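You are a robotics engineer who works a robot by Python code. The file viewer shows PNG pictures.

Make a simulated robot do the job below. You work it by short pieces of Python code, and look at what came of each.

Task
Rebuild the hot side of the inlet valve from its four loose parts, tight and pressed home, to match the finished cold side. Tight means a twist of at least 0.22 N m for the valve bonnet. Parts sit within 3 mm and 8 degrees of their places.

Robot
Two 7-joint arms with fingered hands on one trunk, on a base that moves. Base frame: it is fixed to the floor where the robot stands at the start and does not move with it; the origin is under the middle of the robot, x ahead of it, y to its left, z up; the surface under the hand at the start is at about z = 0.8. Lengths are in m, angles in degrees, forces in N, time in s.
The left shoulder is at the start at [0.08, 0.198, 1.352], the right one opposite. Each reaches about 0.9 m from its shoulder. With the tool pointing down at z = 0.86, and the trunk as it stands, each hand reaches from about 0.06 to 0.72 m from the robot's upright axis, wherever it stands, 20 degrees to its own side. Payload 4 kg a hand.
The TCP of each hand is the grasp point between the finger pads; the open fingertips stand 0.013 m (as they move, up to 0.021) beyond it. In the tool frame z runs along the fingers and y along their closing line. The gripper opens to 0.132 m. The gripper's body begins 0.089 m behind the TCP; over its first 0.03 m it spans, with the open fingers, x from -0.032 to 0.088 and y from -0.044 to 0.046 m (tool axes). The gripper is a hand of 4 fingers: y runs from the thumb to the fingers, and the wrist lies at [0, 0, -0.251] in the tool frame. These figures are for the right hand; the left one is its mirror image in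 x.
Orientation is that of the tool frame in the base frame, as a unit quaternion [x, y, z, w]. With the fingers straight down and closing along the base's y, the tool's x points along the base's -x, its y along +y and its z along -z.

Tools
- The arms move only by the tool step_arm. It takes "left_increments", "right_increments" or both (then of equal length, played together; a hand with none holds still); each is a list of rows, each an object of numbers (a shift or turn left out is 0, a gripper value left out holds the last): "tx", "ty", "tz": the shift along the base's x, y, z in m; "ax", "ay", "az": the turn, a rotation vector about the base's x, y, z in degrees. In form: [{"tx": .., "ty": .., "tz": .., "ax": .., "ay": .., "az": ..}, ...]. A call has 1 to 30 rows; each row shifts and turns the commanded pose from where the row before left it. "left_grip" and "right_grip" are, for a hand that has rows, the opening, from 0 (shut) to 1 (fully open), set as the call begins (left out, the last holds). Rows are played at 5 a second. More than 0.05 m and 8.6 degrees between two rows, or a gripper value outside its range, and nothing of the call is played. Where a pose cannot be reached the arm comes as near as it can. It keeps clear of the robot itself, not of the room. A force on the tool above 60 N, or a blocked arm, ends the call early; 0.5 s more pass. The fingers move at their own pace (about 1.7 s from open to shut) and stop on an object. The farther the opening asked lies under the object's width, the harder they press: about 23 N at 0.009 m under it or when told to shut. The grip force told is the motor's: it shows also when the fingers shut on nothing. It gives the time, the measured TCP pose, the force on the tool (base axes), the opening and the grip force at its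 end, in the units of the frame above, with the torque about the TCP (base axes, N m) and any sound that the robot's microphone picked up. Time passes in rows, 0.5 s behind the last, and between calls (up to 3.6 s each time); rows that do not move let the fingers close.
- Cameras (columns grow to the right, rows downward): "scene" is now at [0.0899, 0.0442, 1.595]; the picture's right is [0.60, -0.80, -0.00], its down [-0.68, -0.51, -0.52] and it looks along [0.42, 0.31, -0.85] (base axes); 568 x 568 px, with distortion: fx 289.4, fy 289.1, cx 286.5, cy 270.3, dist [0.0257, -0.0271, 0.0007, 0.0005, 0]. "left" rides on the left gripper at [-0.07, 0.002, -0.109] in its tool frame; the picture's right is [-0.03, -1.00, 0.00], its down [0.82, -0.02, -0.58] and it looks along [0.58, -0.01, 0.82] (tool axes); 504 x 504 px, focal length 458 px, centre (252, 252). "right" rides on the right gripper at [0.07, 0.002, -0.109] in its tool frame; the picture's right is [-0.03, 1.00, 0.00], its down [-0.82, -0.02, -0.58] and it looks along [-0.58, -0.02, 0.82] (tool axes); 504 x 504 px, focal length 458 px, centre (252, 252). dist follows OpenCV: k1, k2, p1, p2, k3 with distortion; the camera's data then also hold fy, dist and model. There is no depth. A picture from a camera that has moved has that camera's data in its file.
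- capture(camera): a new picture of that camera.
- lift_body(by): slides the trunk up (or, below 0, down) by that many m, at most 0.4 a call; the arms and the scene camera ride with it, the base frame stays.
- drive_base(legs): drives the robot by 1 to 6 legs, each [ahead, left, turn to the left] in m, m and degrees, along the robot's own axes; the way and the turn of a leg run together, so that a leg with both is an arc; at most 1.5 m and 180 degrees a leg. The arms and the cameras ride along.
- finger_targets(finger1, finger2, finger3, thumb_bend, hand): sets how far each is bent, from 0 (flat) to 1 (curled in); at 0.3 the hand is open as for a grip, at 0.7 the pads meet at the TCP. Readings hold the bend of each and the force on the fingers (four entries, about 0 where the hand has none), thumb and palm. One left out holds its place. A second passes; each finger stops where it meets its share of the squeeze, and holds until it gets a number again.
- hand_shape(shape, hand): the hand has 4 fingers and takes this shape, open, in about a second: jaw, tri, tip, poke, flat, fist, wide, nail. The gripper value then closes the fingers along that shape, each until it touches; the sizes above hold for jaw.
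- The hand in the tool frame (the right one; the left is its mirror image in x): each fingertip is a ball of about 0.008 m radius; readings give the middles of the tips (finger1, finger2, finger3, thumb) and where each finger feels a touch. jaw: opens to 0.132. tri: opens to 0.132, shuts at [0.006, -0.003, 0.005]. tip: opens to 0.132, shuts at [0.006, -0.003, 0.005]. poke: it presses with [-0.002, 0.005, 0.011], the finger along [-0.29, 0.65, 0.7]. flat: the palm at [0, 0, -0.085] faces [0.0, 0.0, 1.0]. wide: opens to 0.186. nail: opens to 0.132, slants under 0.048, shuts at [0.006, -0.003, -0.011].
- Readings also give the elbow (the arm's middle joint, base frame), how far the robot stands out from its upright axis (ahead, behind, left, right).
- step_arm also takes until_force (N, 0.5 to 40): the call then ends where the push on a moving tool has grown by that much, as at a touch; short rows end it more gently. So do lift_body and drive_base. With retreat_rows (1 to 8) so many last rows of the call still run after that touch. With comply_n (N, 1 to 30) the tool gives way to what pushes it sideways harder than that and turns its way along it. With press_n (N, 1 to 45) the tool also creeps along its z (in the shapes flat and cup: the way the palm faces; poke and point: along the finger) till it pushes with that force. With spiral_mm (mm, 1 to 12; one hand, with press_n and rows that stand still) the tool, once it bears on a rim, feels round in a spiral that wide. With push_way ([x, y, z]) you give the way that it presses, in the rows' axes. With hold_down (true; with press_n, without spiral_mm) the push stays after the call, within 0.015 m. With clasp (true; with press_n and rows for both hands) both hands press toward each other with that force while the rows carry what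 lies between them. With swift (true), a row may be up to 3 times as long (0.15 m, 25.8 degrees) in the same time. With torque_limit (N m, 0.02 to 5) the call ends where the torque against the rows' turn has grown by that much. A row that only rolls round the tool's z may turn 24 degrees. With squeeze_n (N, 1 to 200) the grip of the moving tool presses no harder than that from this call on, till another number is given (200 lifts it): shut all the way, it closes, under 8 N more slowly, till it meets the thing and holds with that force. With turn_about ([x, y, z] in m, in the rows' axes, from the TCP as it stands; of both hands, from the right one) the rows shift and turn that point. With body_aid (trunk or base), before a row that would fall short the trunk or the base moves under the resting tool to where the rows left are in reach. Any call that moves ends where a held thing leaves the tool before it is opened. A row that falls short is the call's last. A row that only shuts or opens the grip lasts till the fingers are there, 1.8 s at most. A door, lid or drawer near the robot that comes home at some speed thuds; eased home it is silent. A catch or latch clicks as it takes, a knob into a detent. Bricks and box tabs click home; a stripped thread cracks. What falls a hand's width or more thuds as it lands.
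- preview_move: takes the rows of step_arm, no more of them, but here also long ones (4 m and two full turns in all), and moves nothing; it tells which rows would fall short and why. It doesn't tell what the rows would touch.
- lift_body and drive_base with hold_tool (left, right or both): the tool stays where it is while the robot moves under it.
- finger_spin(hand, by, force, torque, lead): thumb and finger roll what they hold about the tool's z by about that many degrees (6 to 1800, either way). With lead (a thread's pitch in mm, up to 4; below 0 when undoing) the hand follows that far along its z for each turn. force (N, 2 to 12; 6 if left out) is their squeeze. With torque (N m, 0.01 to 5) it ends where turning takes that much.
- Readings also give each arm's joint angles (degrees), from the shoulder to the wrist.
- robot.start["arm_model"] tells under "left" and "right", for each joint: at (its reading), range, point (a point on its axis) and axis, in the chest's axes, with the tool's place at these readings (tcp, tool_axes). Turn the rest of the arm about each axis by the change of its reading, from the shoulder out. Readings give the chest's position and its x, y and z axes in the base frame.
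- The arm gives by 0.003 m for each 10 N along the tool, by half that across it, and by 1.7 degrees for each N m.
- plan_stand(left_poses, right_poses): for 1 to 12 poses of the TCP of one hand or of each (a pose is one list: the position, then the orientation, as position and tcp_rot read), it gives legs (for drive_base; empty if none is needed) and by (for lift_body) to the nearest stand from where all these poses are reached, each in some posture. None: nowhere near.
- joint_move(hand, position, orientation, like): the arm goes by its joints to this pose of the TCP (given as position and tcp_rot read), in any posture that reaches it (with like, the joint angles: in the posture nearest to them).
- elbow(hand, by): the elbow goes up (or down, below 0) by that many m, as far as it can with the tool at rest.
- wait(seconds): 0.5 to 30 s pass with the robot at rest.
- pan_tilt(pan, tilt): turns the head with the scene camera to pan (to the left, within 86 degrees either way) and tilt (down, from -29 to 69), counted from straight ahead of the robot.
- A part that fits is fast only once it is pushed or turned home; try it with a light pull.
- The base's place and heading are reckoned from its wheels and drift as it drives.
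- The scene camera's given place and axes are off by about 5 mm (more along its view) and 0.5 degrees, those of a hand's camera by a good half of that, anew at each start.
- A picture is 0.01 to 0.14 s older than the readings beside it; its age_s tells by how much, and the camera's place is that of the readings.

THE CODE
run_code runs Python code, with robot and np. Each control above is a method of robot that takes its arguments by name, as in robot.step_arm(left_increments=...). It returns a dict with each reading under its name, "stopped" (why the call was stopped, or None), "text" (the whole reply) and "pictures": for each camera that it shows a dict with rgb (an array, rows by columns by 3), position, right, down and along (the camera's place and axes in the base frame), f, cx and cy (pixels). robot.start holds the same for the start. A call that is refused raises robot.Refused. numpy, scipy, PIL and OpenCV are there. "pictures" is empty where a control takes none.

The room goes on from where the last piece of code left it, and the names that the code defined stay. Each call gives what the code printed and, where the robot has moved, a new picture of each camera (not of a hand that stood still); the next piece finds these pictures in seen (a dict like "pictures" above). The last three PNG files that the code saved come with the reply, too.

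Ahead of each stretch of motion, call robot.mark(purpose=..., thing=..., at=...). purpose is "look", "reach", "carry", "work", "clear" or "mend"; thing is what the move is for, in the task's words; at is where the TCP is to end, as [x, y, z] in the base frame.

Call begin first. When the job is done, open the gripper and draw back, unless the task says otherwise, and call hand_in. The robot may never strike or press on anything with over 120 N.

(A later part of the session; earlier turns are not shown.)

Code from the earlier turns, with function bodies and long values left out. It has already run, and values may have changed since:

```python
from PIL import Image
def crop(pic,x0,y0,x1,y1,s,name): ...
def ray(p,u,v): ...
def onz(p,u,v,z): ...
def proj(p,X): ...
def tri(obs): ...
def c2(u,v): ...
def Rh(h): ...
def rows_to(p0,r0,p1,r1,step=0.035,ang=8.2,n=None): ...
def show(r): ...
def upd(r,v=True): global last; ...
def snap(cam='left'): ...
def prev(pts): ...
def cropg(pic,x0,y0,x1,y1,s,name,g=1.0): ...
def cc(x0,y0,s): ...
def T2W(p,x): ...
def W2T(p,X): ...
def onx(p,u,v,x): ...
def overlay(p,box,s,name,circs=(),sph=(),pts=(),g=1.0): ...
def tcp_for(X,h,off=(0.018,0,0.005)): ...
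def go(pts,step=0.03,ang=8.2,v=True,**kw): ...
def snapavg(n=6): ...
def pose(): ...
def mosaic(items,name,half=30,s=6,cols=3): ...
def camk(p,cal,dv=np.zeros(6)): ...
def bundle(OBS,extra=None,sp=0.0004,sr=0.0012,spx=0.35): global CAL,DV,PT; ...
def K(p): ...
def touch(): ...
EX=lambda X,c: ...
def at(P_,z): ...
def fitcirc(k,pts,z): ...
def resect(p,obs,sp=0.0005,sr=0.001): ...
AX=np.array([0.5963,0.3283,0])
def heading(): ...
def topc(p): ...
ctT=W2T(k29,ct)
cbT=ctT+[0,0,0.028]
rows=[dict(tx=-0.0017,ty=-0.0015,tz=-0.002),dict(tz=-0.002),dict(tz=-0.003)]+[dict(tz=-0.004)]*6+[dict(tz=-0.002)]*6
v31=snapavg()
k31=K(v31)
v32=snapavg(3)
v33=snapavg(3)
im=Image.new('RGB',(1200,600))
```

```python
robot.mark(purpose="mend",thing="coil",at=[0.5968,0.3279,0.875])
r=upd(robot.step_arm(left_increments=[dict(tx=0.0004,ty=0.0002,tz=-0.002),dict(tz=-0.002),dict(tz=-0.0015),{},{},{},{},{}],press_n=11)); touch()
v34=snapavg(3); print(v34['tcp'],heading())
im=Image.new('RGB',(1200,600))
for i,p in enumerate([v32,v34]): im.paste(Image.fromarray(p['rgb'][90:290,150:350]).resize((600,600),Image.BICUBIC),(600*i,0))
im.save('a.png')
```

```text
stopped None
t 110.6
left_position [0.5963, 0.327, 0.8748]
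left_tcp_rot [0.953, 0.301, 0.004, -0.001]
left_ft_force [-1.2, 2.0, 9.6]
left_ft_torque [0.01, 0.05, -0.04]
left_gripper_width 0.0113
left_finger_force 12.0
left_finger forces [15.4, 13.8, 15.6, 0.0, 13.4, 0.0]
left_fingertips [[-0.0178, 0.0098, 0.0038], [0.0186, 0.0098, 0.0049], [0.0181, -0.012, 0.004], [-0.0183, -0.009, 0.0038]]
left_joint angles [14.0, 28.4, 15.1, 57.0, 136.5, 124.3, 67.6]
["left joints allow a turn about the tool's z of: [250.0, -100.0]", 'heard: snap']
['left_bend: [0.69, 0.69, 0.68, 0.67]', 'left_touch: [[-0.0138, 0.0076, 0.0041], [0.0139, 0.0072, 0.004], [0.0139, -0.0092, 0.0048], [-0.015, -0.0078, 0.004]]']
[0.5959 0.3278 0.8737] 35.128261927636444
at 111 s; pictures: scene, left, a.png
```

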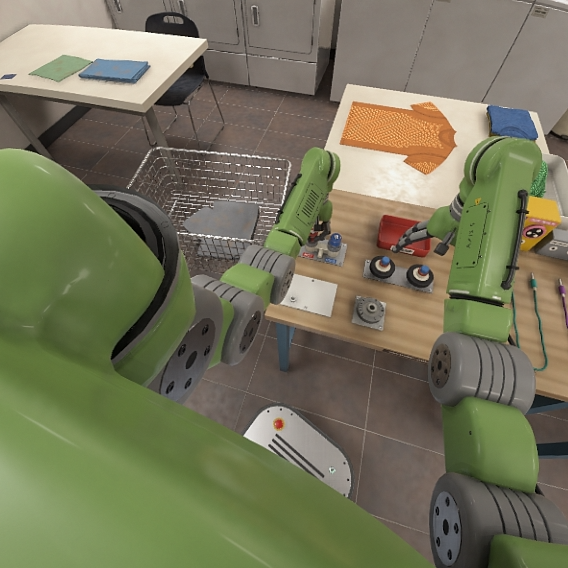

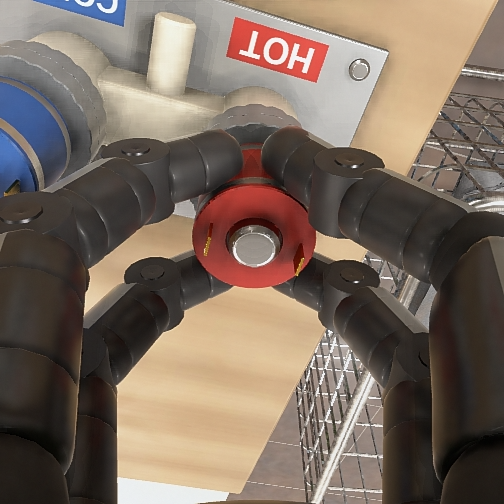

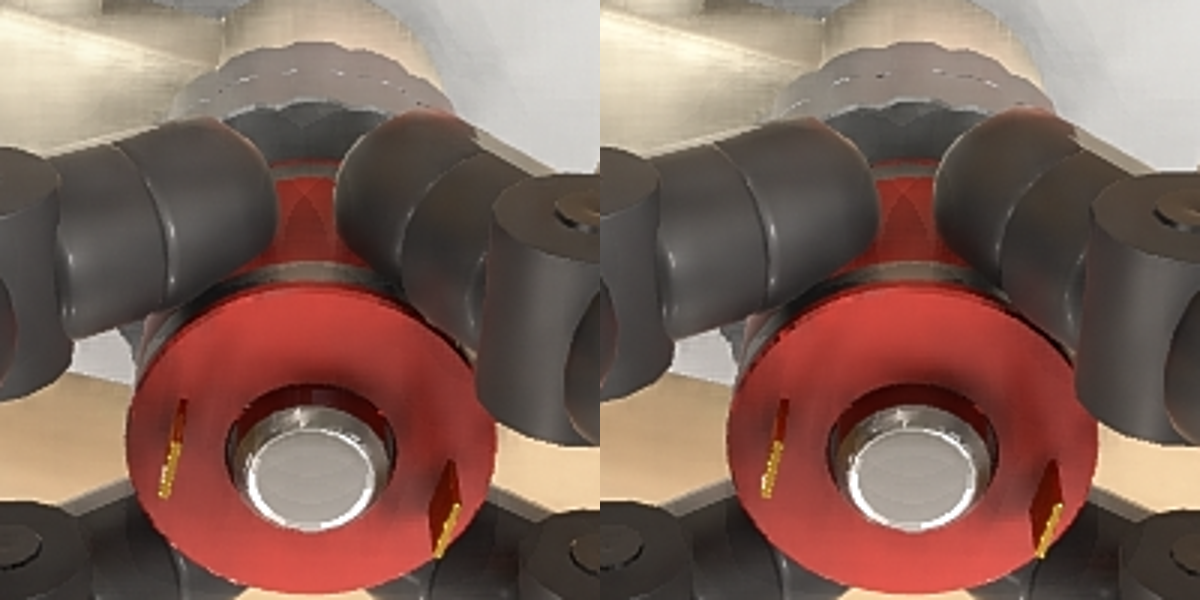

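```python
robot.mark(purpose="clear",thing="coil",at=[0.51,0.262,0.965])
r=upd(robot.step_arm(left_increments=[{},{},{},{},dict(tz=0.008),dict(tz=0.016),dict(tz=0.022)],left_grip=0.26),False)
print(r['stopped'],r['left_finger forces'],r['left_position'],[l for l in r['text'].split('\n') if 'heard' in l])
r=upd(robot.step_arm(left_increments=[dict(tx=-0.01,ty=-0.008,tz=0.016)]+[dict(tx=-0.018,ty=-0.0135,tz=0.006)]*4+[dict(tx=-0.005,ty=-0.004,tz=0.002),{}],left_grip=1.0))
v35=snapavg(); k35=K(v35); print(k35['tcp'])
Ct=PT['coldtop']
overlay(k35,(40,150,360,430),3,'a.png')
overlay(k35,(40,150,360,430),3,'b.png',circs=[(at(c,z),rr) for c in (AX,Ct) for z,rr in [(0.8875,0.0045),(0.8825,0.0168),(0.8525,0.0218)]])
```

```text
None [0.0, 0.0, 0.0, 0.0, 0.0, 0.1] [0.5961, 0.327, 0.917] []
stopped None
t 115.8
left_position [0.5099, 0.2619, 0.9578]
left_tcp_rot [0.954, 0.301, 0.002, 0.003]
left_ft_force [1.1, 0.2, 0.2]
left_ft_torque [0.02, 0.04, 0.0]
left_gripper_width 0.1319
left_finger_force 0.0
left_finger forces [0.0, 0.0, 0.0, 0.1, 0.0, 0.1]
left_fingertips [[-0.0172, 0.0746, 0.0058], [0.0183, 0.0742, 0.0064], [0.0179, -0.0733, 0.0058], [-0.0178, -0.0755, 0.0065]]
left_joint angles [8.5, -1.9, 48.1, 70.4, 112.3, 157.1, 48.8]
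["left joints allow a turn about the tool's z of: [240.0, -130.0]"]
[0.5096 0.2631 0.9576]
at 116 s; pictures: scene, left, a.png, b.png
```

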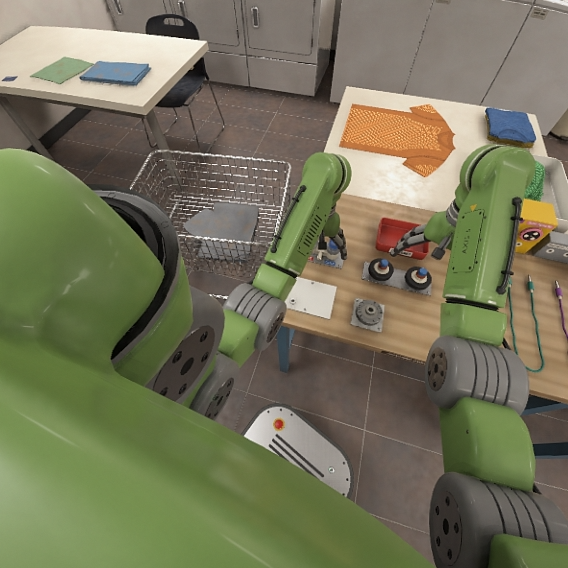

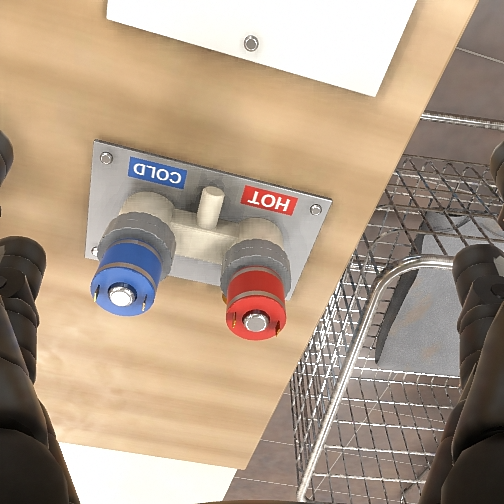

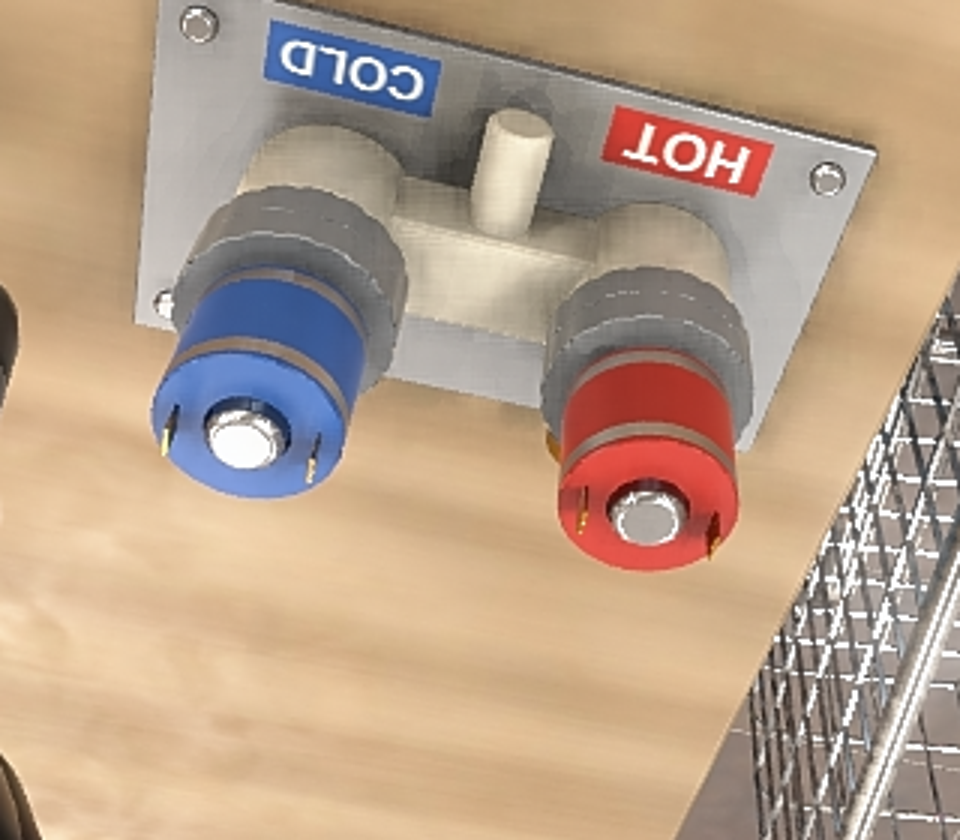

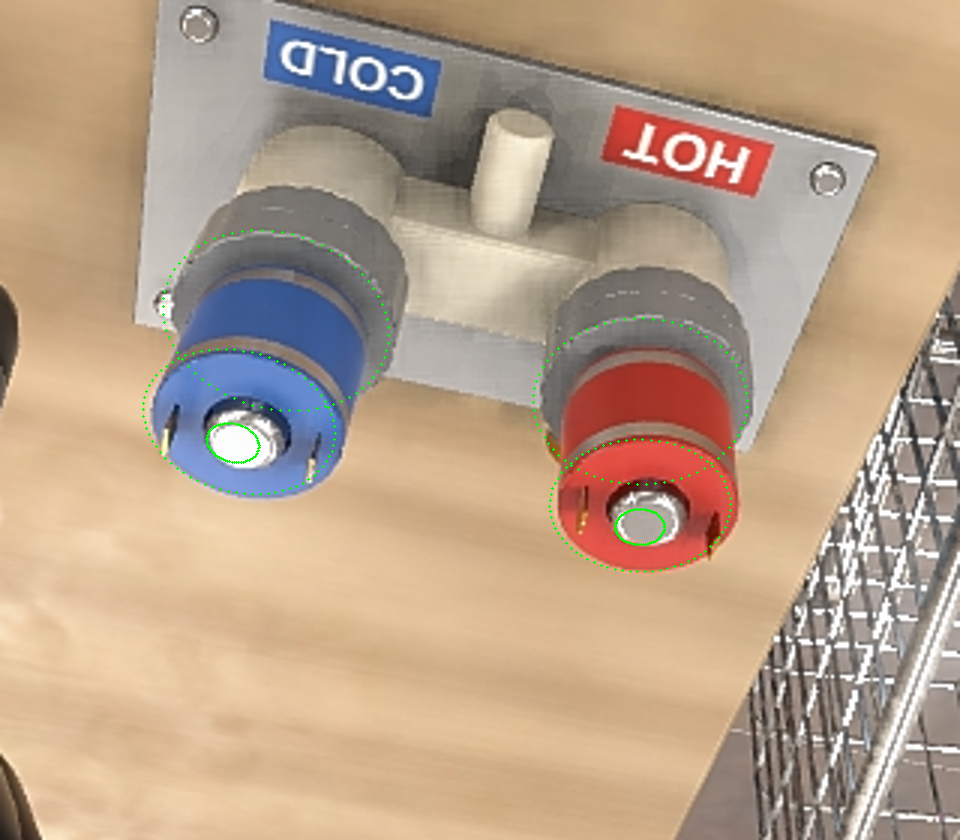

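Request:
hand_in()

```text
Handed in.
```

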